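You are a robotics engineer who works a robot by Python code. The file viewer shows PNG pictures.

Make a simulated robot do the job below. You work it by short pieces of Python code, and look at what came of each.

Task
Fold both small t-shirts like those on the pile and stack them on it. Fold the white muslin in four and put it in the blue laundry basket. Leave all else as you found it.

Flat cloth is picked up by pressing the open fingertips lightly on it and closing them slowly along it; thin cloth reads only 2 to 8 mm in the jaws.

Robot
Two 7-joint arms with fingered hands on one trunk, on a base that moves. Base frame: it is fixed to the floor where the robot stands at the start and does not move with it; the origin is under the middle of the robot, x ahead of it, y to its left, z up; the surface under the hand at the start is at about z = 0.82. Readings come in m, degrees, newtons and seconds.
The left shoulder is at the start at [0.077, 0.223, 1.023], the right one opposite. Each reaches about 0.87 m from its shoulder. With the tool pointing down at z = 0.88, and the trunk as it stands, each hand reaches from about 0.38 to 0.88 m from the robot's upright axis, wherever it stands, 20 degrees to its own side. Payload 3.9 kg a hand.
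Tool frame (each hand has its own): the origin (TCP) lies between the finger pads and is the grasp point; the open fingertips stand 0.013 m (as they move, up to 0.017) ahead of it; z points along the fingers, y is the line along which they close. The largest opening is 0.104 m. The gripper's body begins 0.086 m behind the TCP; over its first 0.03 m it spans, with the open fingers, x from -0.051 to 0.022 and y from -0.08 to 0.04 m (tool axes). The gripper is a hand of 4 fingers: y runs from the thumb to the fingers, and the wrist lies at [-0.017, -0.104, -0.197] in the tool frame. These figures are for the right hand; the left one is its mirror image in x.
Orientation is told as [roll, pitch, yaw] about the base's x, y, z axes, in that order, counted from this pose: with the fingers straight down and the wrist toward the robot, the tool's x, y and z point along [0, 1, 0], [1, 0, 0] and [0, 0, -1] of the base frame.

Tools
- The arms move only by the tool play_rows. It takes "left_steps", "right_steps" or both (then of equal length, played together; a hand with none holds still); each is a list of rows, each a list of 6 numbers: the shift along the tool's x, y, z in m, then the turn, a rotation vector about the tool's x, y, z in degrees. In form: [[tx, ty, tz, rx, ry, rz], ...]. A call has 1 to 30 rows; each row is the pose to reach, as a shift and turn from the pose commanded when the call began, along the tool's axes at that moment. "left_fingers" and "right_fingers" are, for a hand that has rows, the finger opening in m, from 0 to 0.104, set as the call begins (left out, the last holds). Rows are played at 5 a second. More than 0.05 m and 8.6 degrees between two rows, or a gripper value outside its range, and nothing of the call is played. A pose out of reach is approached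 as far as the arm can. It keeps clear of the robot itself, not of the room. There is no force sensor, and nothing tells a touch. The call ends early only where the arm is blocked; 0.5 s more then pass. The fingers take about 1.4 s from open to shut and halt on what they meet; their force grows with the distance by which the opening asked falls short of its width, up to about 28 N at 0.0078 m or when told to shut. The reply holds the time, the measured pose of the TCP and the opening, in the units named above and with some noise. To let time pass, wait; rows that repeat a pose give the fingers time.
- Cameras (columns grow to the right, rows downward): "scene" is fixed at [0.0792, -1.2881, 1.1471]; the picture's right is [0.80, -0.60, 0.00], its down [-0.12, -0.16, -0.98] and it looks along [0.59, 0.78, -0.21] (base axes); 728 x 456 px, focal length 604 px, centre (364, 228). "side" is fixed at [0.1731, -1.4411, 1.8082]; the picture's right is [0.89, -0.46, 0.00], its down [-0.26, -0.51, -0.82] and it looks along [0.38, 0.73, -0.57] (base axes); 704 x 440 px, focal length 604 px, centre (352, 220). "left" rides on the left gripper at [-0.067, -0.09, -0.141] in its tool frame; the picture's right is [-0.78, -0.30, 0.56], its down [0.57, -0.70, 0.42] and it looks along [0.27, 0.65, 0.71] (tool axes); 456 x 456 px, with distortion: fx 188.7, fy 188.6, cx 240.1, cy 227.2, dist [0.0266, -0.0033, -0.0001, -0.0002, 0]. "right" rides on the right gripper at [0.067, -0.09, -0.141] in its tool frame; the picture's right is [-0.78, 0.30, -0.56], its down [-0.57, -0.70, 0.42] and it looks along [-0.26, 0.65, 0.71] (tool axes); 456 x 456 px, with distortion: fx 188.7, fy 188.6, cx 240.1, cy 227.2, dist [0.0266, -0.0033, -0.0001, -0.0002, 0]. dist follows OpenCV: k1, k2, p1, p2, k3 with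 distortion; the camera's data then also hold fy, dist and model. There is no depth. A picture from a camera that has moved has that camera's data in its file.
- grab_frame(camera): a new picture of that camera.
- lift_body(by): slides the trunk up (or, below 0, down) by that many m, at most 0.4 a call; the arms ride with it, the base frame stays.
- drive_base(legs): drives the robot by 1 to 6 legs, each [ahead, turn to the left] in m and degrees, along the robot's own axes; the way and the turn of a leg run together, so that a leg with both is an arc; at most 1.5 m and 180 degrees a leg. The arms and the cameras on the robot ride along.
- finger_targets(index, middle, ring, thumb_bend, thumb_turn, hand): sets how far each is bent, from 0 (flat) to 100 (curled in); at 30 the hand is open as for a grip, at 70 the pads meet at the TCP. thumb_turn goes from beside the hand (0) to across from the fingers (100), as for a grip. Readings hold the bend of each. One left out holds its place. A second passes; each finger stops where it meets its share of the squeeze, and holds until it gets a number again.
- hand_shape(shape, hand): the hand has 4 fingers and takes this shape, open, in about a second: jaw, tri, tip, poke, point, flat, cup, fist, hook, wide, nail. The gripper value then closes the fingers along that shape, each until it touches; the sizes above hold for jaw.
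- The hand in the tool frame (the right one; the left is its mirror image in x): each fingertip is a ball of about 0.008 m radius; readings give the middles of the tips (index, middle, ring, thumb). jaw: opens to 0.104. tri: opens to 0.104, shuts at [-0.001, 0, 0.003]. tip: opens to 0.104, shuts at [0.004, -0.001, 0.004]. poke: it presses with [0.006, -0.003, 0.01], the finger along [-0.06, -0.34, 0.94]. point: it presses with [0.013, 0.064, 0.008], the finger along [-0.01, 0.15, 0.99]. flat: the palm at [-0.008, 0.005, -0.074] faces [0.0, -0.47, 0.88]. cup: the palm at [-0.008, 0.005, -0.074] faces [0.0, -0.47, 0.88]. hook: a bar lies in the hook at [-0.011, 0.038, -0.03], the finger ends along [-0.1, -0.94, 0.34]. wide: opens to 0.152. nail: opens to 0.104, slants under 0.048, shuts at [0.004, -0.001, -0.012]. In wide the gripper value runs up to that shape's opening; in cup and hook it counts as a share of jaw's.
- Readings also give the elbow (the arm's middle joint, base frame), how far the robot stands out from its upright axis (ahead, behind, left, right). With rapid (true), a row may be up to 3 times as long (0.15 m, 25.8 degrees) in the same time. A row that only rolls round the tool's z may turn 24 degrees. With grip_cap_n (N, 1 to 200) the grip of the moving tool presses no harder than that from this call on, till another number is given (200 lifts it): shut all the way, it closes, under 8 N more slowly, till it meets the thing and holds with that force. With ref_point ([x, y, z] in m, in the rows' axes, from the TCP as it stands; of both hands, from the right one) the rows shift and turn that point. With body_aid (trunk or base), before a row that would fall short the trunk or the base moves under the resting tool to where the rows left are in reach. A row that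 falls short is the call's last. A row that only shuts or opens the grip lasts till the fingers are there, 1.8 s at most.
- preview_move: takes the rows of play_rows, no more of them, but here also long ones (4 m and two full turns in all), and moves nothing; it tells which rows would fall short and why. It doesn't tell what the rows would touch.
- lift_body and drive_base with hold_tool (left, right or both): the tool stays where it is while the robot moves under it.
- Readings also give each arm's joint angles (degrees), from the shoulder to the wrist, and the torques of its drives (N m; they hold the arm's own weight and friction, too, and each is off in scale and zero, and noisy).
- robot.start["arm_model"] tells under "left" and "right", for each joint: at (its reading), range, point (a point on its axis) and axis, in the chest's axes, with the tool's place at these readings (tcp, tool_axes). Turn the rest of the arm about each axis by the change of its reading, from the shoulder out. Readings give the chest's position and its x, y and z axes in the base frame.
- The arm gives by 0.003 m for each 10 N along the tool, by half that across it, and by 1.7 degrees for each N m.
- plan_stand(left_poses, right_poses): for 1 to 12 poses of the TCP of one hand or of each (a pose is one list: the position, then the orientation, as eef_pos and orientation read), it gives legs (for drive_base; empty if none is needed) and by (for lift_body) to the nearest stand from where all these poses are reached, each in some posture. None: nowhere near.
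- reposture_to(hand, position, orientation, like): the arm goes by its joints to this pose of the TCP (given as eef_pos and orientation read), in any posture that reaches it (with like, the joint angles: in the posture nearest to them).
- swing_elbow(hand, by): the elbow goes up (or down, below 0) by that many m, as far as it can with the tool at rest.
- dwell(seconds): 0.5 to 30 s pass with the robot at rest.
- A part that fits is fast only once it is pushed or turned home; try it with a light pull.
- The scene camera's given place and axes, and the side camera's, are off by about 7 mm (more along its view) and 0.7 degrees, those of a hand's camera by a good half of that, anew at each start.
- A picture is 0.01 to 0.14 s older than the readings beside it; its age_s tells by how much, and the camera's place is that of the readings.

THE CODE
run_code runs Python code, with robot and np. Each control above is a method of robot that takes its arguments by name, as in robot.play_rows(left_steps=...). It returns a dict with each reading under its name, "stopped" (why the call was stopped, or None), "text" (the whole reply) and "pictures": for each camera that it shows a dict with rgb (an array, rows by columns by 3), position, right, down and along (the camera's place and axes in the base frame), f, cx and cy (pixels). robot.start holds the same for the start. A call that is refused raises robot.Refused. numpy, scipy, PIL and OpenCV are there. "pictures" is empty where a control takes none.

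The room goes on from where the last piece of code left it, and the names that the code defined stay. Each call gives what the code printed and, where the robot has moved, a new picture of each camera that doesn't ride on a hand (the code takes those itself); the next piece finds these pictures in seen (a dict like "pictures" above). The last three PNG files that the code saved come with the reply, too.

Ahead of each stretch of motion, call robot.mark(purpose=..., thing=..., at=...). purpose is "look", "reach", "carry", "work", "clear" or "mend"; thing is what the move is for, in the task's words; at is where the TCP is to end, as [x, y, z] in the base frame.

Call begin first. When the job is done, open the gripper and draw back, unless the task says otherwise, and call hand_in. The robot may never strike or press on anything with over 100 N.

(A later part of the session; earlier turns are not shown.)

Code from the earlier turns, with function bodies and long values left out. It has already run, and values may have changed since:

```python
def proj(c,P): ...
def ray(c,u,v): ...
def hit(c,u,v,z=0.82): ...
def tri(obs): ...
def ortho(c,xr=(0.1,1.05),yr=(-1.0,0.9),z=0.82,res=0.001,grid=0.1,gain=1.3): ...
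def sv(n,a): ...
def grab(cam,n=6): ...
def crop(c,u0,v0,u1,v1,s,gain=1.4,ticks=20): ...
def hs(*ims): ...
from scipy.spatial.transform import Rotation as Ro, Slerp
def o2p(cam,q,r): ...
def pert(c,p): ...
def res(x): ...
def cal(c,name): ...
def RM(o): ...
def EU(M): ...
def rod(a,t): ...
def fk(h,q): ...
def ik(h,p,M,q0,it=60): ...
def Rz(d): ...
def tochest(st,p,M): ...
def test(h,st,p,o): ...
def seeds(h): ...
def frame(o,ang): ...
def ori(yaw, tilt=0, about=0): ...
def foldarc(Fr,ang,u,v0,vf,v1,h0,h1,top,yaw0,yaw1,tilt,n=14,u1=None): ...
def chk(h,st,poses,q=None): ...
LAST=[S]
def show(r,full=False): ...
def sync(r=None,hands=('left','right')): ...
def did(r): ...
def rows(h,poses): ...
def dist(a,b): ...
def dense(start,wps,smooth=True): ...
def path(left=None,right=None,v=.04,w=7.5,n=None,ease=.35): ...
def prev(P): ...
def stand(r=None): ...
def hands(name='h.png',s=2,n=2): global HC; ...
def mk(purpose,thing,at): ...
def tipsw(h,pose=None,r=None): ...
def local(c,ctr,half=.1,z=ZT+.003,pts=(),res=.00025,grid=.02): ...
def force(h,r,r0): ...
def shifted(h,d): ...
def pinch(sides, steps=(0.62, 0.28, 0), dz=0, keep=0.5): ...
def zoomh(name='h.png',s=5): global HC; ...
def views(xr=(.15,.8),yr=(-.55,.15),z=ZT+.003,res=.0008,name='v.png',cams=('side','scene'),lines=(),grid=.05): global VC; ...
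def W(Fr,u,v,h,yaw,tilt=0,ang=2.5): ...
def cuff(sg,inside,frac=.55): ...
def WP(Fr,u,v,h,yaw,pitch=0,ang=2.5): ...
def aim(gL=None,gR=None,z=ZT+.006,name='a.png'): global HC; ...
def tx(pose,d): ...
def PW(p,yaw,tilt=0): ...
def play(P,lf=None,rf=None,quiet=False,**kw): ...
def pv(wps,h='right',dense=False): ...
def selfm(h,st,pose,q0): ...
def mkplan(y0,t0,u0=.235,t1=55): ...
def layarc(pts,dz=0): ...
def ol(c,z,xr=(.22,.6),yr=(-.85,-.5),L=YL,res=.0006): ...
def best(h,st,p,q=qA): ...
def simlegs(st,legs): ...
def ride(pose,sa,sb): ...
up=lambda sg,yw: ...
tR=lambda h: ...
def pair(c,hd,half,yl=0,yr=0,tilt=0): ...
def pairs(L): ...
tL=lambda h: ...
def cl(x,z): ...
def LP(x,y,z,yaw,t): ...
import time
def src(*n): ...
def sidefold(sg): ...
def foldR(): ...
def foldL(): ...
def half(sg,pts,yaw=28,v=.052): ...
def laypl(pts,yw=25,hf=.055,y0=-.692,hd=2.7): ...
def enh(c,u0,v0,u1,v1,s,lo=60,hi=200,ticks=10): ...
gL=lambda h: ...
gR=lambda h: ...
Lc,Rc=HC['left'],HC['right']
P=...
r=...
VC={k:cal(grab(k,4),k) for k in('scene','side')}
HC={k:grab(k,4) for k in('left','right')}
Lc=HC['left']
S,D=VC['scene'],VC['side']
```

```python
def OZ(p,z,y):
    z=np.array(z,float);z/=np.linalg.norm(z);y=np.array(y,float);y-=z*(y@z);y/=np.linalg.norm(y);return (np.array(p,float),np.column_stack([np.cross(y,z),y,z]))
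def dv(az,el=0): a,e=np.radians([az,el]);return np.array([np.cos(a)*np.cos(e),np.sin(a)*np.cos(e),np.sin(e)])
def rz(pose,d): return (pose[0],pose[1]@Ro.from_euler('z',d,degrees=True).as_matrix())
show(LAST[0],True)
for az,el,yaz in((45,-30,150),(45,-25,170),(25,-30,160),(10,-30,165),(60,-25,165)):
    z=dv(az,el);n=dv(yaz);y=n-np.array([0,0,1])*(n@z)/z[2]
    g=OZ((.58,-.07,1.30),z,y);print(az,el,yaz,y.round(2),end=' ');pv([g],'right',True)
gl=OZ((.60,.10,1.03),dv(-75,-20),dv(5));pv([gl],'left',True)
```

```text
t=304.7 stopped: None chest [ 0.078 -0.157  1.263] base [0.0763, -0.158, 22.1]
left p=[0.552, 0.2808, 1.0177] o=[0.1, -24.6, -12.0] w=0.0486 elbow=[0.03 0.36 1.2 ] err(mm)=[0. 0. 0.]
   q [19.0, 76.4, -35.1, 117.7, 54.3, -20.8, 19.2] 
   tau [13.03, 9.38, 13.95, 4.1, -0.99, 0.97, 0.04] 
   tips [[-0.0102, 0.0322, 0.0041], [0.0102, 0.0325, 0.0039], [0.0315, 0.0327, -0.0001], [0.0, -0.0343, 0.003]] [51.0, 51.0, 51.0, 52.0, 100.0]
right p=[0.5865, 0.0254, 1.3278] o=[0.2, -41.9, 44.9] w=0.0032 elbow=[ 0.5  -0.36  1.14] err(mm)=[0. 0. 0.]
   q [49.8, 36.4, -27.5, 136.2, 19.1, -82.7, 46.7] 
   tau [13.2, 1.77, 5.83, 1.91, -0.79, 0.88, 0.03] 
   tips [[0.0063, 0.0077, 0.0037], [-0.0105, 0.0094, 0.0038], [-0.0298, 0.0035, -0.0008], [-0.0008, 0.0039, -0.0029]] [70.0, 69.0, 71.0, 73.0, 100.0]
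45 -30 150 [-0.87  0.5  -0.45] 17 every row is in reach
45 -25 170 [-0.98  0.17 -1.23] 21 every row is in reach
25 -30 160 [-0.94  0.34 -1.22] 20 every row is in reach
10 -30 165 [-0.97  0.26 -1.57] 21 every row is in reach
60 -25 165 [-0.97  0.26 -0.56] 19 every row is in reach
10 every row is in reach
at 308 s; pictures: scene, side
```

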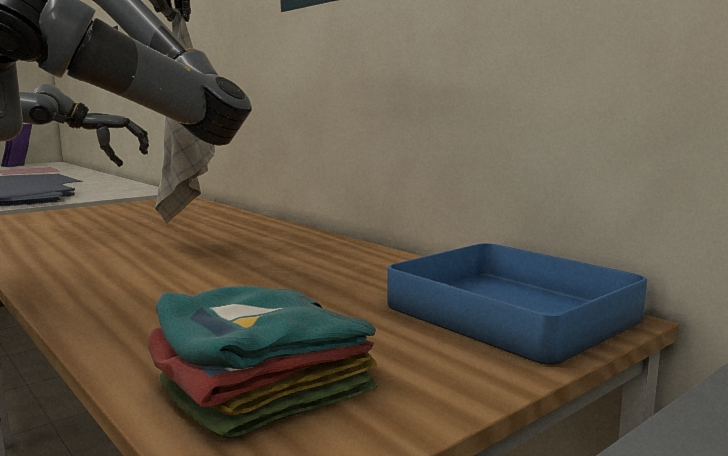

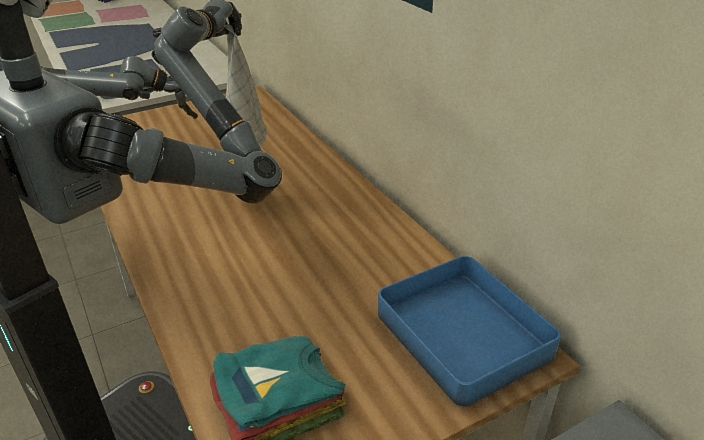

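```python
def RP(p,az,el,yaz):
    z=dv(az,el);n=dv(yaz);return OZ(p,z,n-np.array([0,0,1])*(n@z)/z[2])
g1=RP((.58,-.06,1.29),55,-28,162);g2=RP((.58,-.07,1.235),55,-28,162)
gl=OZ((.575,.16,.975),dv(-72,-25),dv(8))
P=path(right=[g1],left=[gl],v=.035,w=7.5)
r=prev({'right':P['right']+[g2],'left':P['left']+[gl]})
if 'every row' in r['text']:
    mk('work','turn white muslin to offer its next corner',g2[0])
    play(P,quiet=True)
    r=play(path(right=[g2],v=.008))
def seq(cam,box,n=5,dt=.35,s=3):
    ims=[]
    for i in range(n):
        ims.append(enh(grab(cam,1),*box,s,20,170,20));time.sleep(dt)
    return hs(*ims)
sv('a.png',seq('scene',(130,40,260,290)));hands()
```

```text
preview: every row is in reach
left fingertips at the last pose, as now bent (base frame): [[0.607, 0.16, 0.986], [0.606, 0.169, 0.967], [0.604, 0.182, 0.95], [0.543, 0.147, 0.973]]
right fingertips at the last pose, as now bent (base frame): [[0.576, -0.071, 1.226], [0.572, -0.059, 1.239], [0.57, -0.051, 1.257], [0.574, -0.071, 1.237]]
t=314.4 stopped: None chest [ 0.078 -0.157  1.263] base [0.0763, -0.1579, 22.1]
left p=[0.5747, 0.1592, 0.9762] o=[-64.8, -3.6, 16.2] w=0.0486 elbow=[0.08 0.33 1.12] err(mm)=[-0.3 -0.8  1.2]
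right p=[0.5795, -0.0703, 1.2366] o=[-57.5, 28.8, 161.9] w=0.0023 elbow=[ 0.46 -0.5   1.19] err(mm)=[-0.5 -0.3  1.6]
at 315 s; pictures: scene, side, a.png, h.png
```

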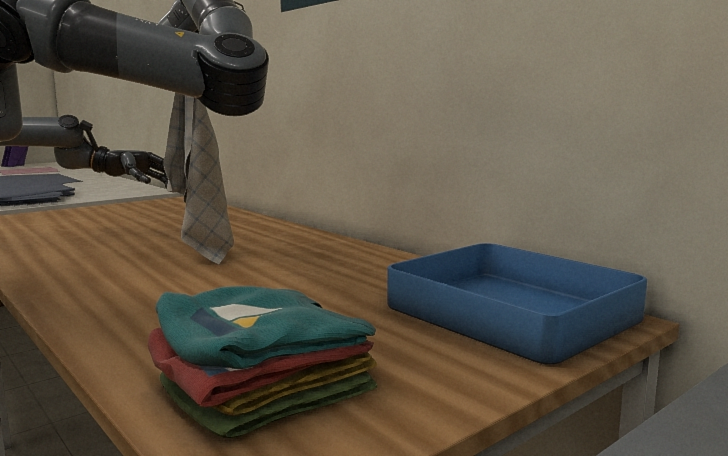

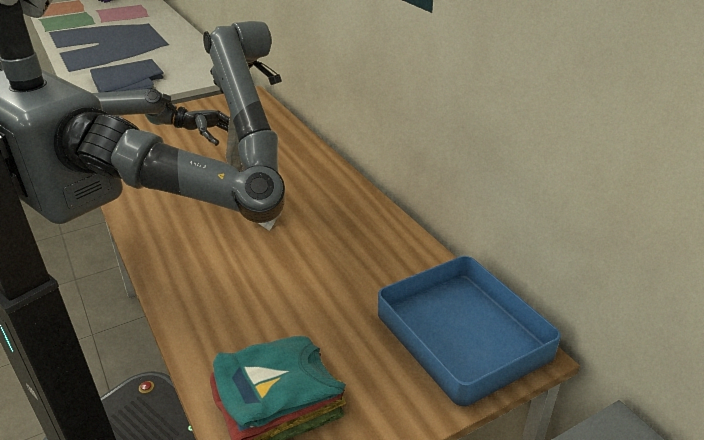

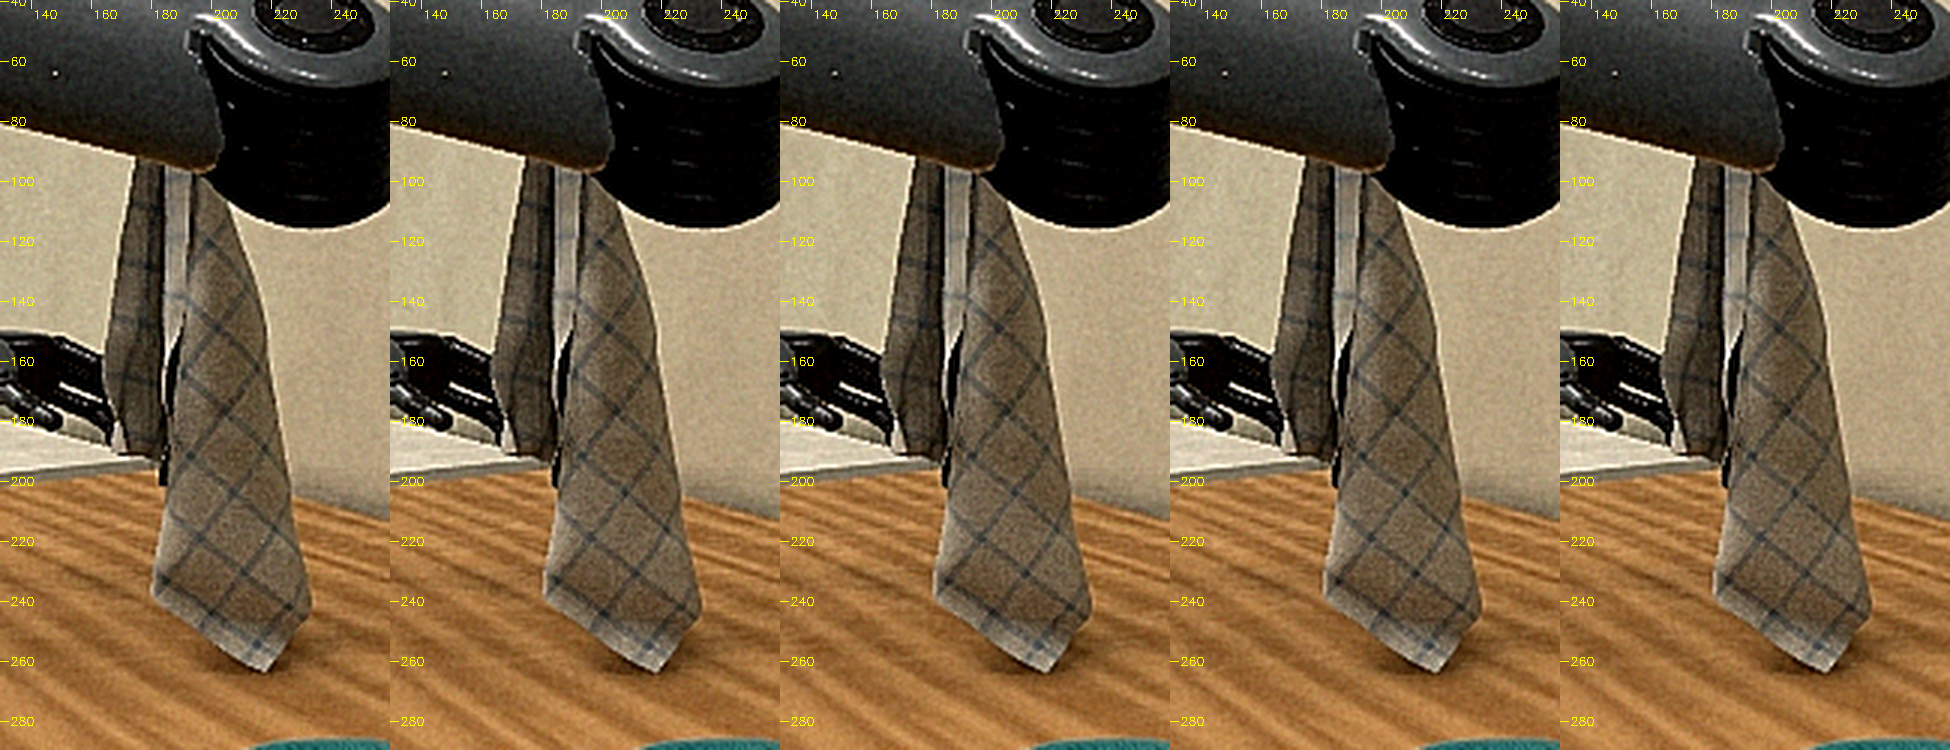

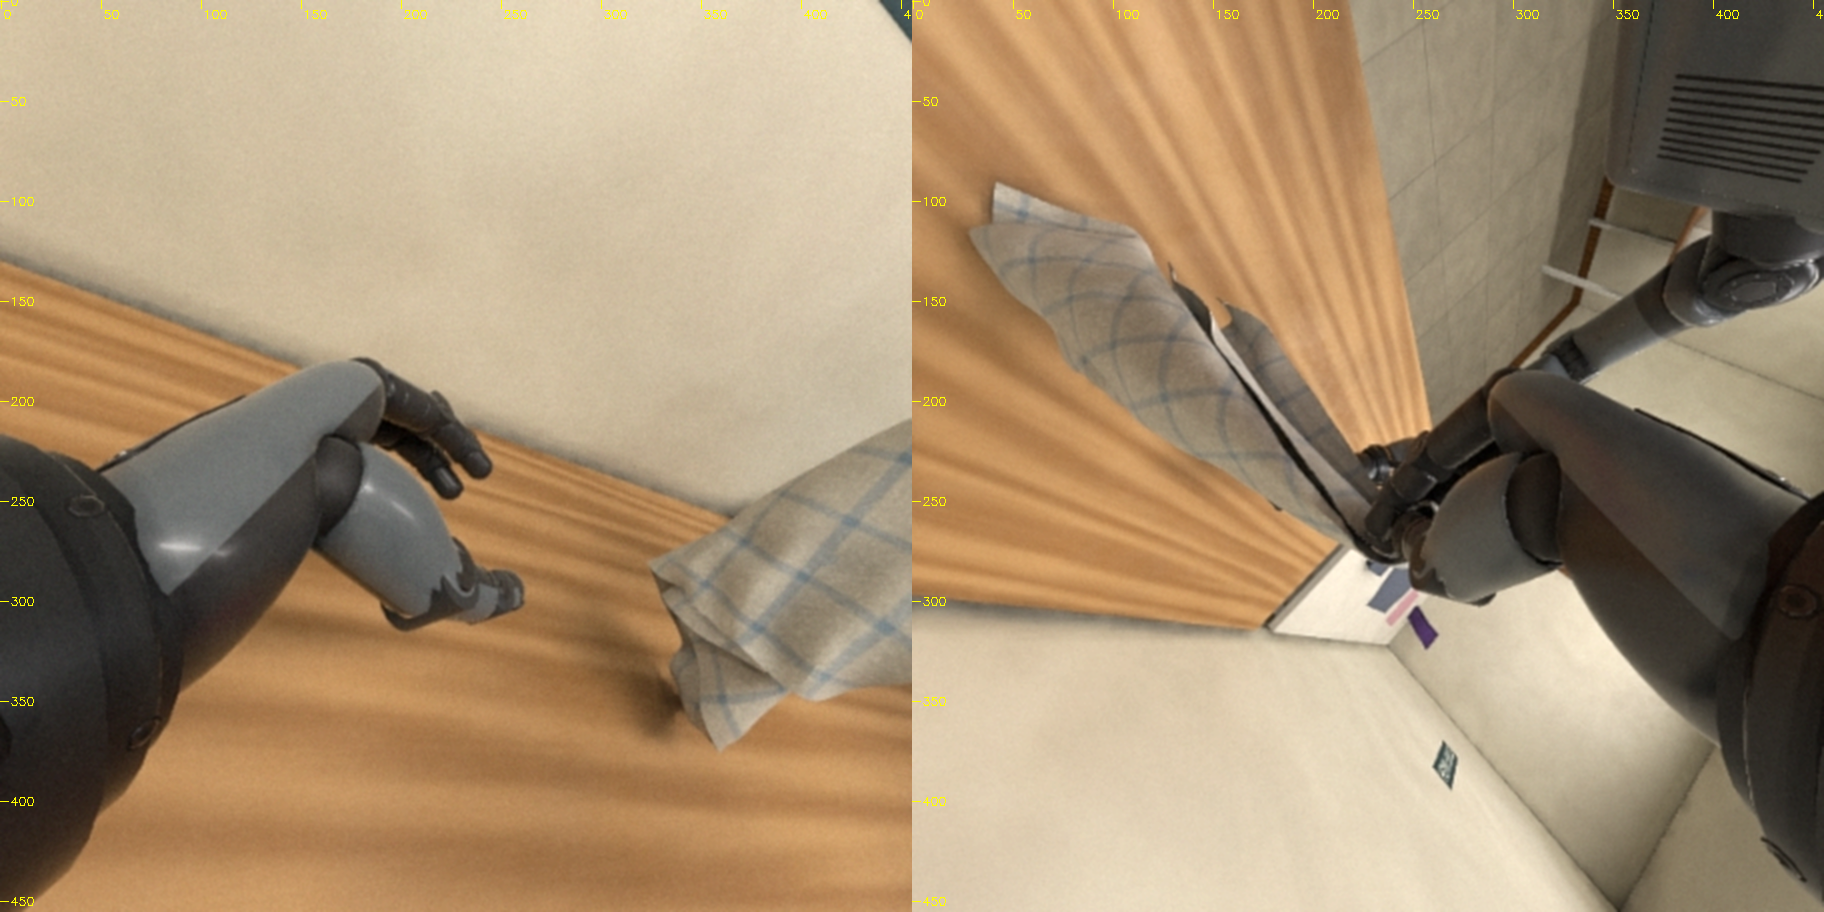

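```python
HC={k:grab(k,8) for k in('left','right')};VC={k:cal(grab(k,8),k) for k in('scene','side')}
Lc,Rc,S,D=HC['left'],HC['right'],VC['scene'],VC['side']
sv('a.png',hs(enh(Lc,310,200,456,385,6,30,190,20),enh(S,150,85,245,275,6,20,150,10)))
sv('b.png',hs(enh(Rc,20,80,260,290,5,30,190,20),enh(D,210,100,295,240,6,20,170,10)))
```

```text
at 315 s; pictures: a.png, b.png
```

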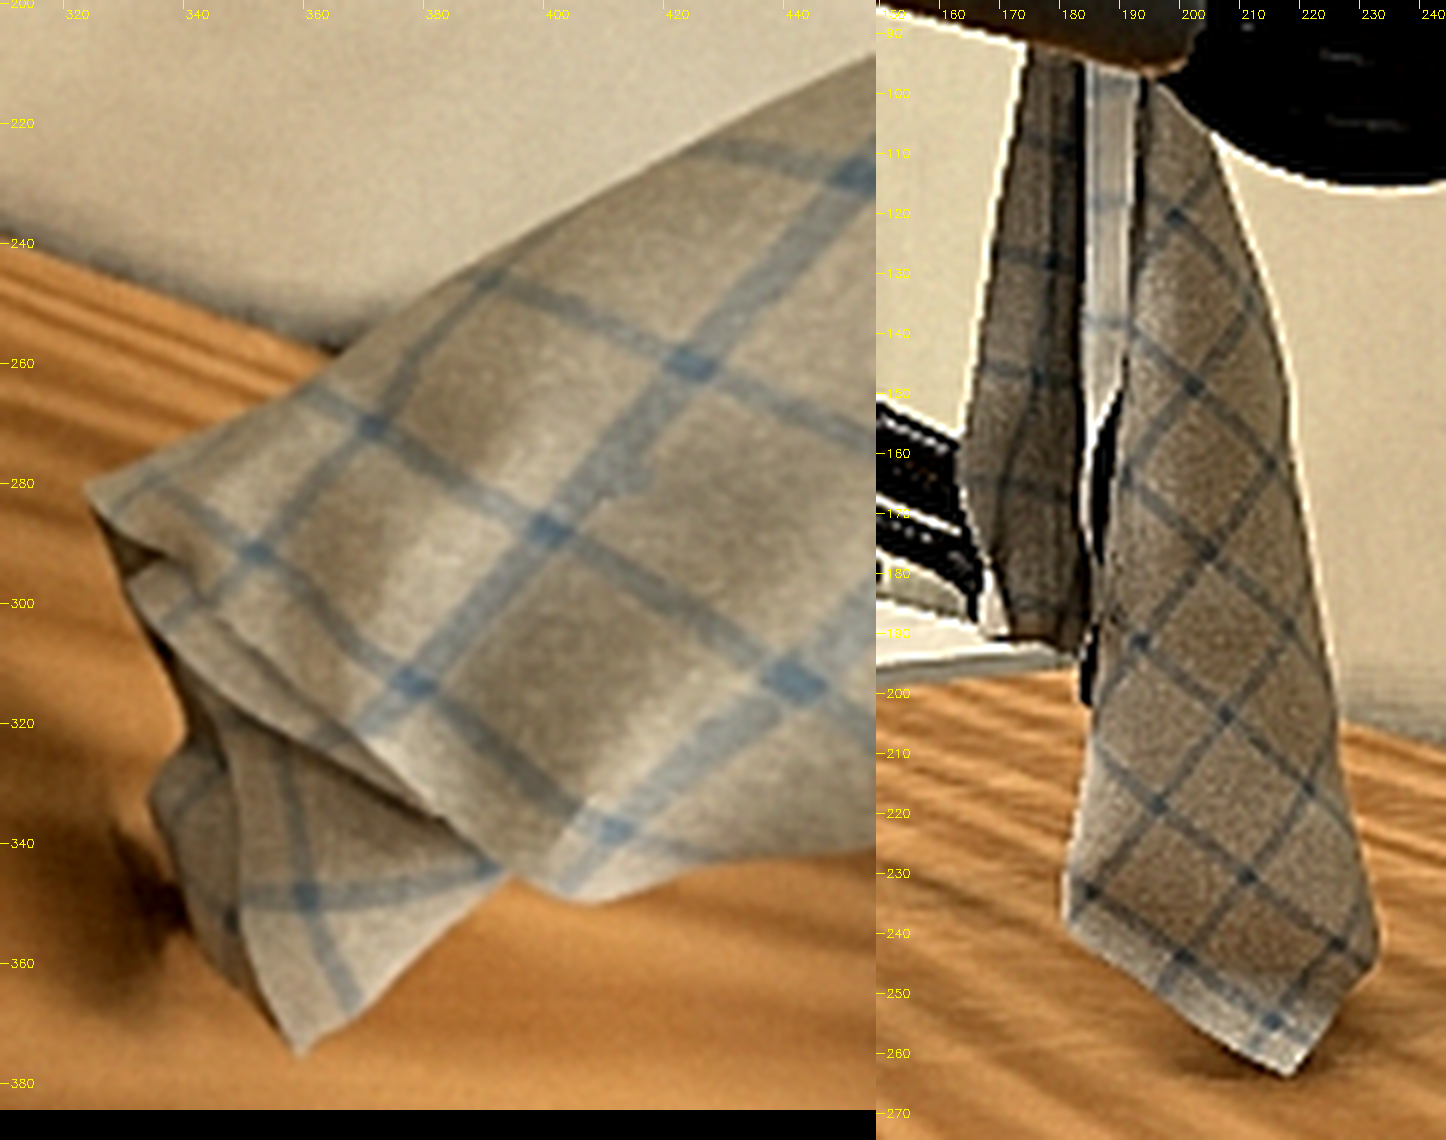

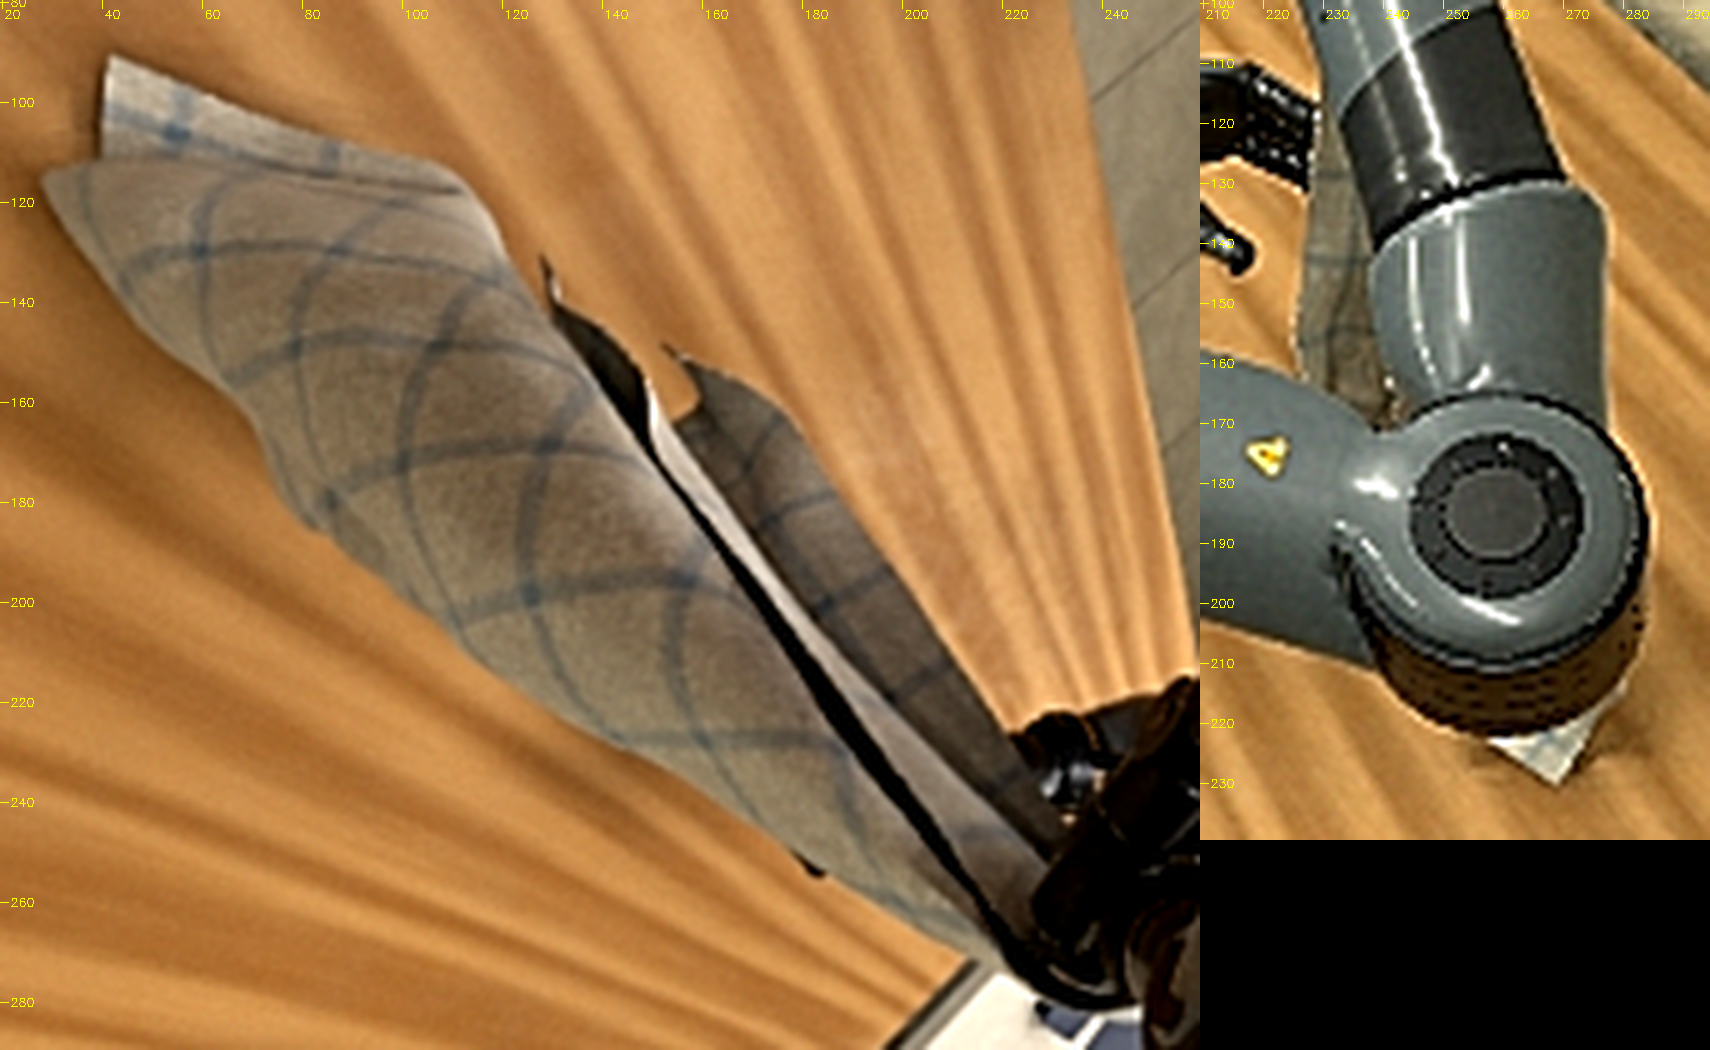

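```python
for n,o in {'A':[(Lc,405,350),(Rc,153,149),(S,167,190)],'A_ls':[(Lc,405,350),(S,167,190)],'A_rs':[(Rc,153,149),(S,167,190)],'B':[(Lc,359,375),(Rc,128,131),(S,184,202)],'Ax':[(Lc,411,338),(S,171,185)],'Ax2':[(Lc,378,314),(S,181,187)],'Ax3':[(Lc,442,313),(S,173,166),(Rc,168,173)],'Ax4':[(Lc,401,287),(S,183,168)],'Ax5':[(Lc,352,291),(S,188,190)],'bulge':[(S,163.5,165),(Rc,176,162)],'bot':[(S,218,264),(Rc,41,91),(D,269,230)]}.items():
    p,e=tri(o);print(n,p.round(3),np.round(e,4))
for c,u,v in((Lc,411,338),(Lc,378,314),(Lc,352,291),(Lc,324,280)):
    d=ray(c,u,v);print([(np.round(c['position']+d*t,3).tolist(),proj(S,c['position']+d*t).round().tolist(),proj(Rc,c['position']+d*t).round().tolist()) for t in(.27,.30,.33)])
```

```text
A [ 0.53  -0.043  0.968] [0.0021 0.0051 0.006 ]
A_ls [ 0.528 -0.033  0.971] [0.0006 0.0006]
A_rs [ 0.529 -0.046  0.971] [0.0052 0.0052]
B [ 0.542 -0.055  0.92 ] [0.0281 0.0118 0.0298]
Ax [ 0.536 -0.038  0.982] [0.0004 0.0004]
Ax2 [ 0.563 -0.024  0.974] [0.0001 0.0001]
Ax3 [ 0.544 -0.034  1.022] [0.0028 0.0008 0.0024]
Ax4 [ 0.572 -0.02   1.014] [0.0003 0.0003]
Ax5 [ 0.589 -0.005  0.967] [0.0049 0.0049]
bulge [ 0.524 -0.041  1.024] [0.0017 0.0017]
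bot [ 0.594 -0.13   0.819] [0.0028 0.005  0.0023]
[([0.528, -0.013, 0.992], [163.0, 180.0], [172.0, 168.0]), ([0.536, -0.04, 0.981], [171.0, 186.0], [158.0, 156.0]), ([0.545, -0.067, 0.97], [180.0, 192.0], [141.0, 143.0])]
[([0.553, -0.001, 0.984], [172.0, 182.0], [163.0, 179.0]), ([0.564, -0.026, 0.973], [182.0, 188.0], [147.0, 170.0]), ([0.575, -0.052, 0.961], [192.0, 194.0], [129.0, 160.0])]
[([0.58, 0.014, 0.981], [182.0, 181.0], [155.0, 192.0]), ([0.594, -0.01, 0.969], [192.0, 187.0], [138.0, 186.0]), ([0.608, -0.033, 0.957], [203.0, 193.0], [119.0, 178.0])]
[([0.599, 0.034, 0.968], [187.0, 185.0], [150.0, 202.0]), ([0.615, 0.013, 0.955], [198.0, 192.0], [133.0, 197.0]), ([0.631, -0.008, 0.941], [209.0, 198.0], [115.0, 192.0])]
at 315 s; pictures: none, as the robot has not moved
```

```python
print('B',tri([(Rc,128,131),(S,184,202)]),tri([(Rc,149,160),(S,184,165)]))
zA=dv(-18,-28);yA=dv(72)
PA=np.array([.541,-.034,.988])
gA=lambda d,dy=0:OZ(PA-d*zA+dy*yA,zA,yA)
P=path(left=[OZ((.50,.07,1.0),dv(-45,-27),dv(42)),gA(.06)],v=.035)
r=prev({'left':P['left']+[gA(0)]})
if 'every row' in r['text']:
    mk('reach','second corner of white muslin',PA)
    r=play(P,lf=.04)
    HC={k:grab(k,4) for k in('left','right')};S=cal(grab('scene',4),'scene');Lc,Rc=HC['left'],HC['right']
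    sv('a.png',hs(enh(Lc,200,130,400,380,4,30,190,20),enh(S,100,120,245,275,6,20,150,10)))
    sv('b.png',enh(Rc,60,60,300,290,4,30,190,20))
```

```text
B (array([ 0.5460861 , -0.08142263,  0.95014421]), [np.float64(0.0007137451074073442), np.float64(0.000713745107407514)]) (array([ 0.55670331, -0.06962475,  1.02480638]), [np.float64(0.0019394670547618668), np.float64(0.0019394670547617481)])
preview: left hand would fall short: row 7 (row 7: the arm would meet the robot's body; short by 0.007 m and 2.0 degrees; another posture of the arm reaches the last pose; with body_aid the robot looks for a place from which the rows are in reach)
left fingertips at the last pose, as now bent (base frame): [[0.558, -0.007, 0.997], [0.549, -0.004, 0.978], [0.536, 0.001, 0.962], [0.532, -0.068, 0.989]]
at 315 s; pictures: scene, side
```

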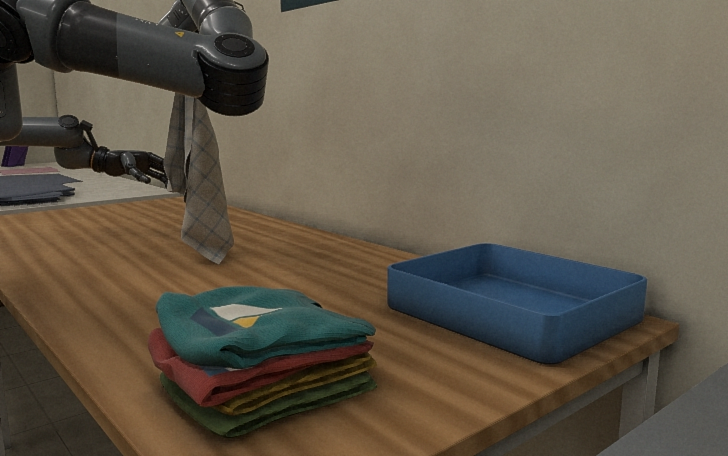

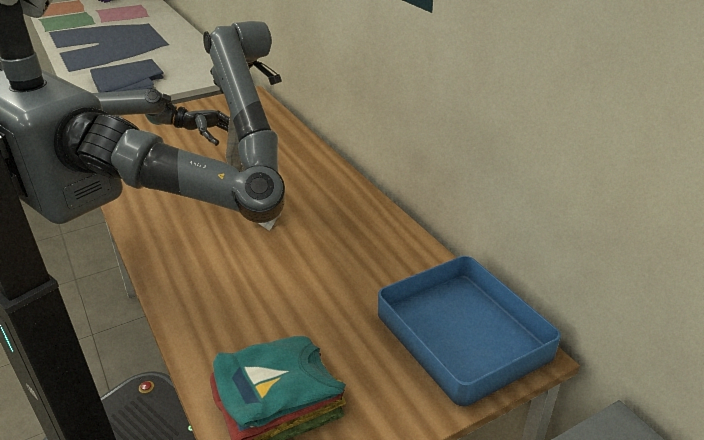

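```python
zA=dv(-30,-28);yA=dv(60)
P=path(left=[OZ((.515,.07,1.0),dv(-50,-27),dv(36)),gA(.045)],v=.03)
r=prev({'left':P['left']+[gA(0)]})
if 'every row' in r['text']:
    mk('reach','second corner of white muslin',PA)
    r=play(P,lf=.044)
    HC={k:grab(k,4) for k in('left','right')};S=cal(grab('scene',4),'scene');Lc,Rc=HC['left'],HC['right']
    sv('a.png',hs(enh(Lc,200,130,400,380,4,30,190,20),enh(S,100,120,245,275,6,20,150,10)))
    sv('b.png',enh(Rc,60,60,300,290,4,30,190,20))
```

```text
preview: every row is in reach
left fingertips at the last pose, as now bent (base frame): [[0.563, -0.011, 0.997], [0.555, -0.006, 0.978], [0.544, 0.001, 0.962], [0.526, -0.066, 0.989]]
t=317.0 stopped: None chest [ 0.078 -0.158  1.264] base [0.0763, -0.158, 22.1]
left p=[0.5065, -0.0155, 1.0103] o=[-61.8, 0.1, 60.3] w=0.0442 elbow=[-0.03  0.01  0.99] err(mm)=[-0.1 -1.4  1.2]
right p=[0.5798, -0.0711, 1.2364] o=[-57.4, 28.7, 161.9] w=0.0023 elbow=[ 0.46 -0.5   1.19] err(mm)=[-0.2 -1.1  1.4]
at 317 s; pictures: scene, side, a.png, b.png
```

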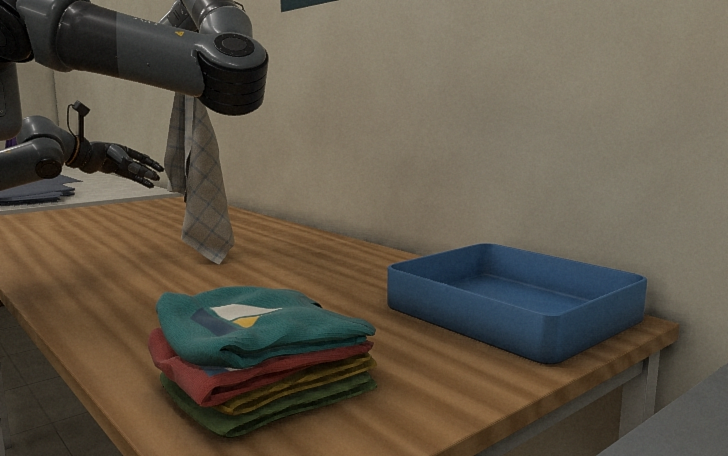

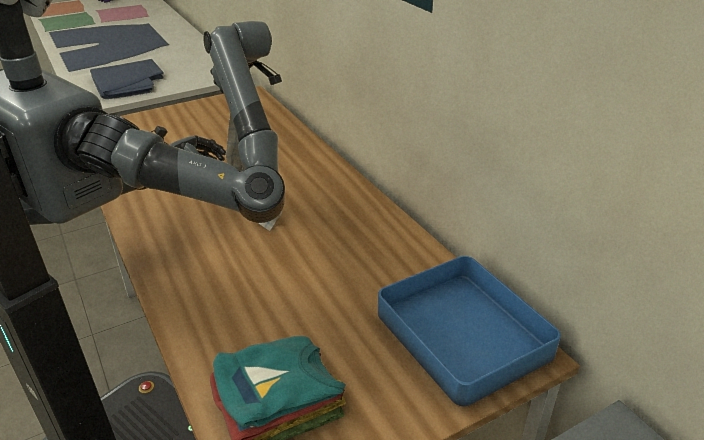

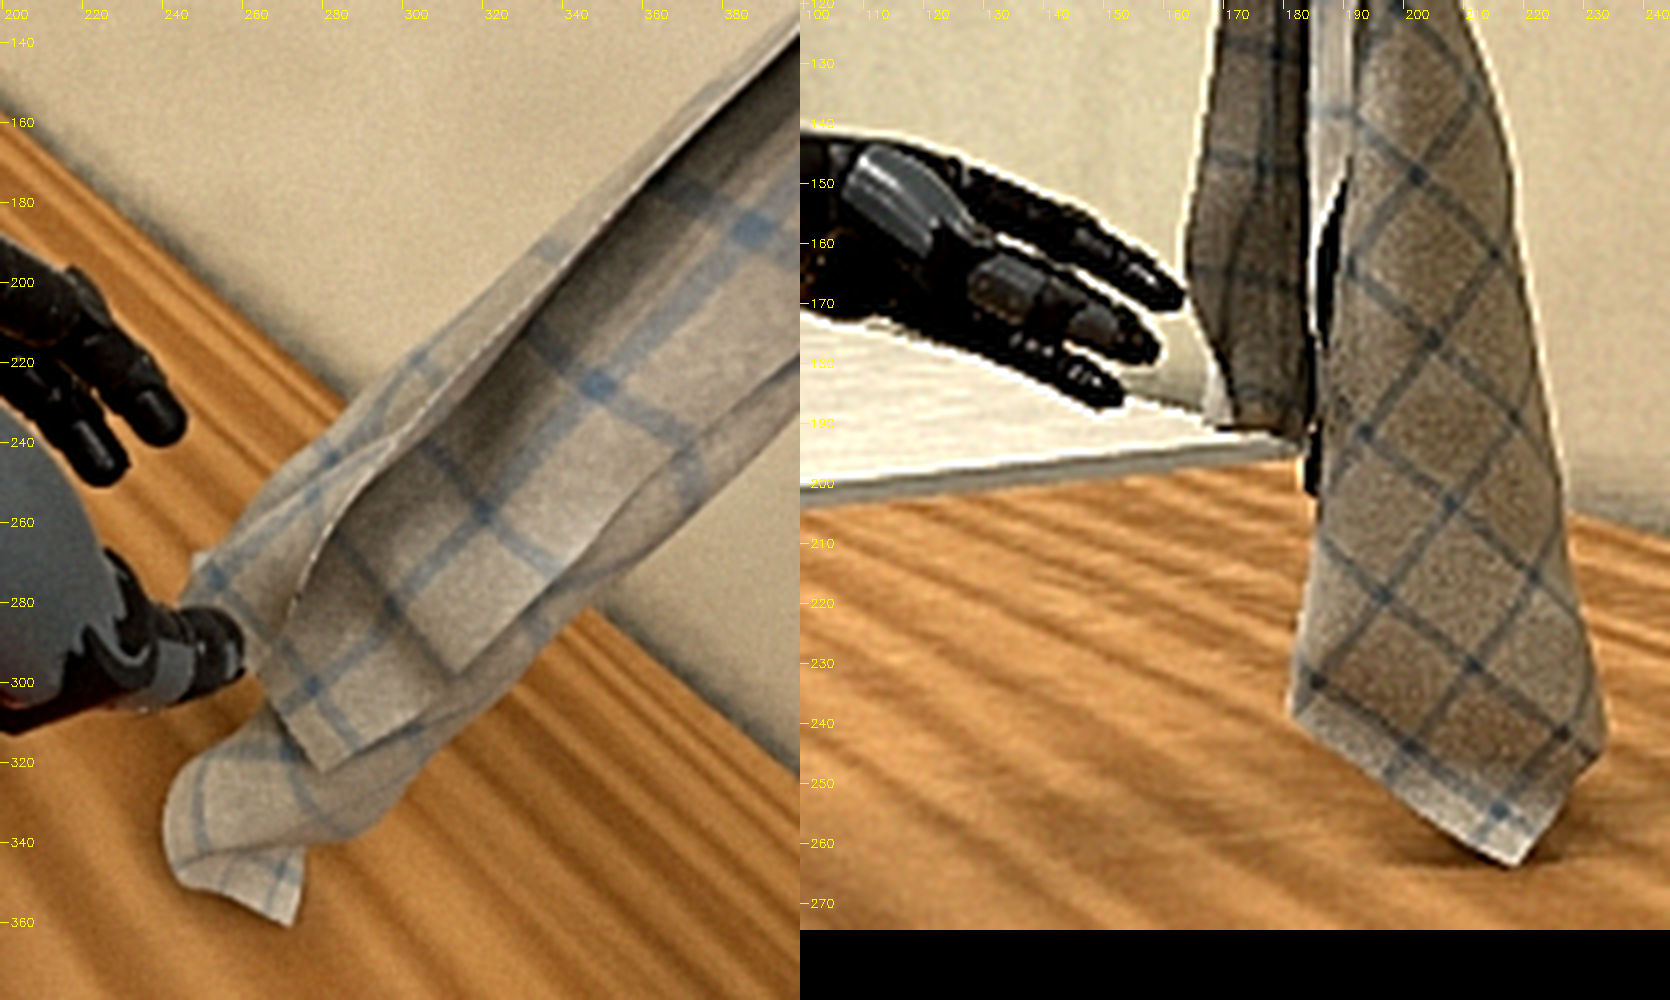

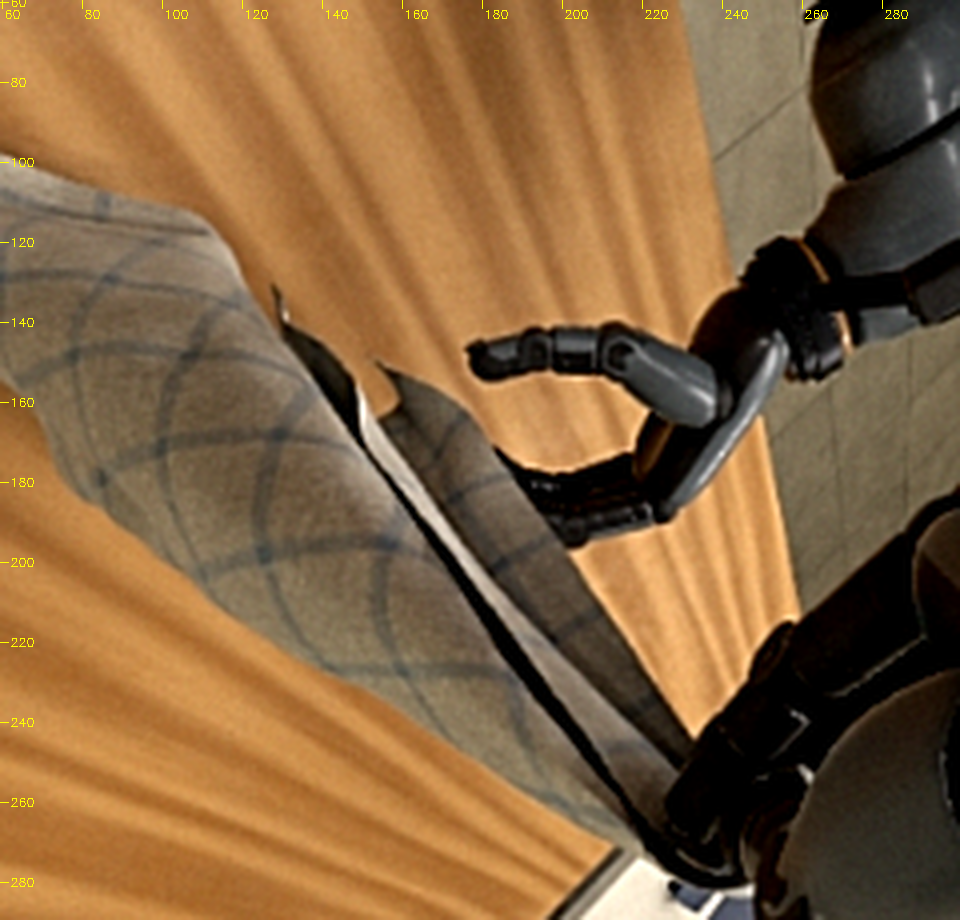

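```python
for n,o in {'A':[(Lc,270,292),(Rc,153,149)],'A2':[(Lc,272,286),(S,167,190)],'bulge':[(Lc,297,240),(Rc,176,162),(S,163.5,165)],'B':[(Lc,279,322),(Rc,128,131),(S,184,202)]}.items():
    p,e=tri(o);print(n,p.round(3),np.round(e,4),'tool',((p-PA)@gA(0)[1]).round(3))
a=enh(Lc,235,220,325,330,9,30,190,10);sv('a.png',a)
print(proj(Lc,np.array([[.529,-.037,.969],[.529,-.046,.971],PA])),proj(Lc,tipsw('left',gA(0))),proj(Rc,tipsw('left')),proj(Rc,tipsw('left',gA(0))))
```

```text
A [ 0.537 -0.054  0.983] [0.002 0.002] tool [ 0.001 -0.019  0.008]
A2 [ 0.532 -0.048  0.982] [0.0117 0.0117] tool [ 0.006 -0.017  0.002]
bulge [ 0.529 -0.042  1.037] [0.0184 0.0074 0.0137] tool [-0.04  -0.013 -0.029]
B [ 0.547 -0.082  0.951] [0.0013 0.0004 0.0016] tool [ 0.019 -0.039  0.043]
[[249.21102387 292.38853844]
 [255.80298747 297.86115754]
 [261.12546022 275.90841616]] [[259.51836054 251.63885062]
 [247.418601   259.77597647]
 [231.77686191 268.06673653]
 [274.40605876 303.57227796]] [[185.06386215 181.18210945]
 [183.93226078 176.52854271]
 [185.18301321 171.45613346]
 [184.93903598 146.18495982]] [[158.71089737 180.21601052]
 [158.46703485 175.43449398]
 [160.89162144 170.25422661]
 [155.85198768 143.38201602]]
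at 317 s; pictures: a.png
```

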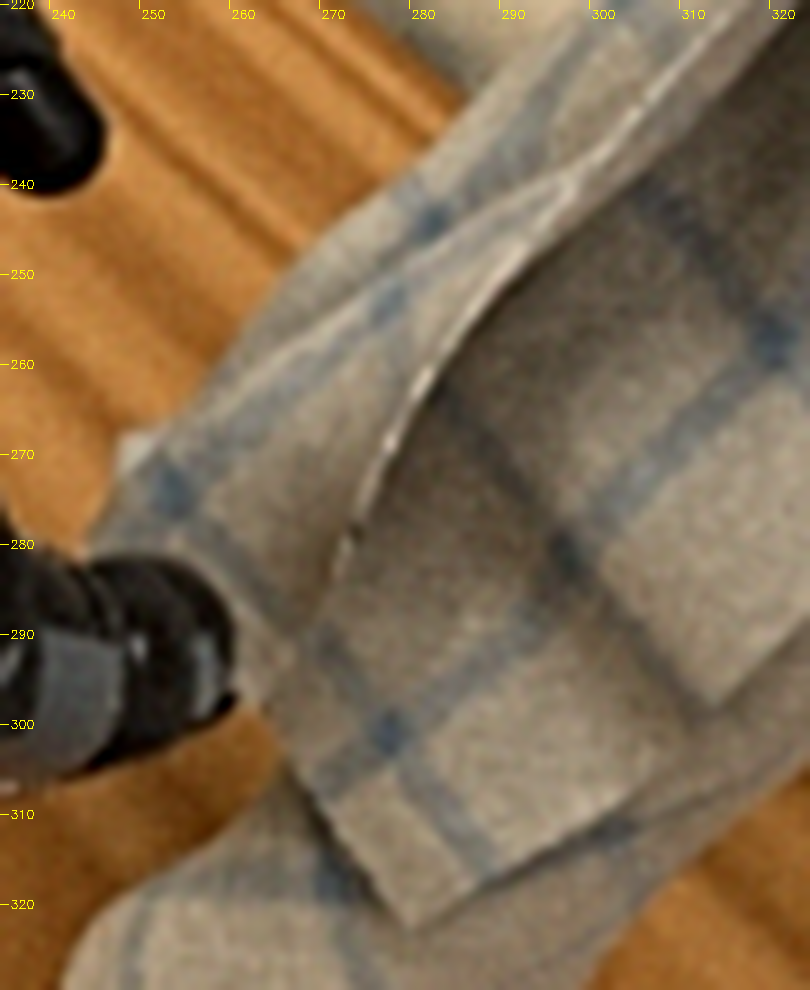

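```python
g3=RP((.585,-.075,1.238),48,-33,122)
P=path(right=[g3],w=4.5)
r=prev(P)
if 'every row' in r['text']:
    mk('work','turn white muslin to offer its next corner',g3[0])
    r=play(P)
def look():
    global Lc,Rc,S,D
    Lc,Rc=grab('left',4),grab('right',4);S=cal(grab('scene',4),'scene');D=cal(grab('side',2),'side')
    sv('a.png',hs(enh(Lc,200,130,400,380,4,30,190,20),enh(S,100,120,245,275,6,20,150,10)))
    sv('b.png',enh(Rc,0,100,300,400,3,30,190,20))
sv('c.png',seq('scene',(130,100,260,290),4));look()
```

```text
preview: every row is in reach
right fingertips at the last pose, as now bent (base frame): [[0.579, -0.071, 1.235], [0.589, -0.063, 1.25], [0.603, -0.071, 1.264], [0.581, -0.074, 1.247]]
t=320.4 stopped: None chest [ 0.078 -0.157  1.264] base [0.0763, -0.158, 22.1]
left p=[0.5061, -0.015, 1.0103] o=[-61.9, 0.0, 60.0] w=0.0442 elbow=[-0.03  0.01  1.  ] err(mm)=[-0.5 -0.9  1.2]
right p=[0.5844, -0.0755, 1.2395] o=[-53.8, -23.0, 122.1] w=0.0022 elbow=[ 0.39 -0.54  1.13] err(mm)=[-0.6 -0.5  1.5]
at 321 s; pictures: scene, side, c.png, a.png, b.png
```

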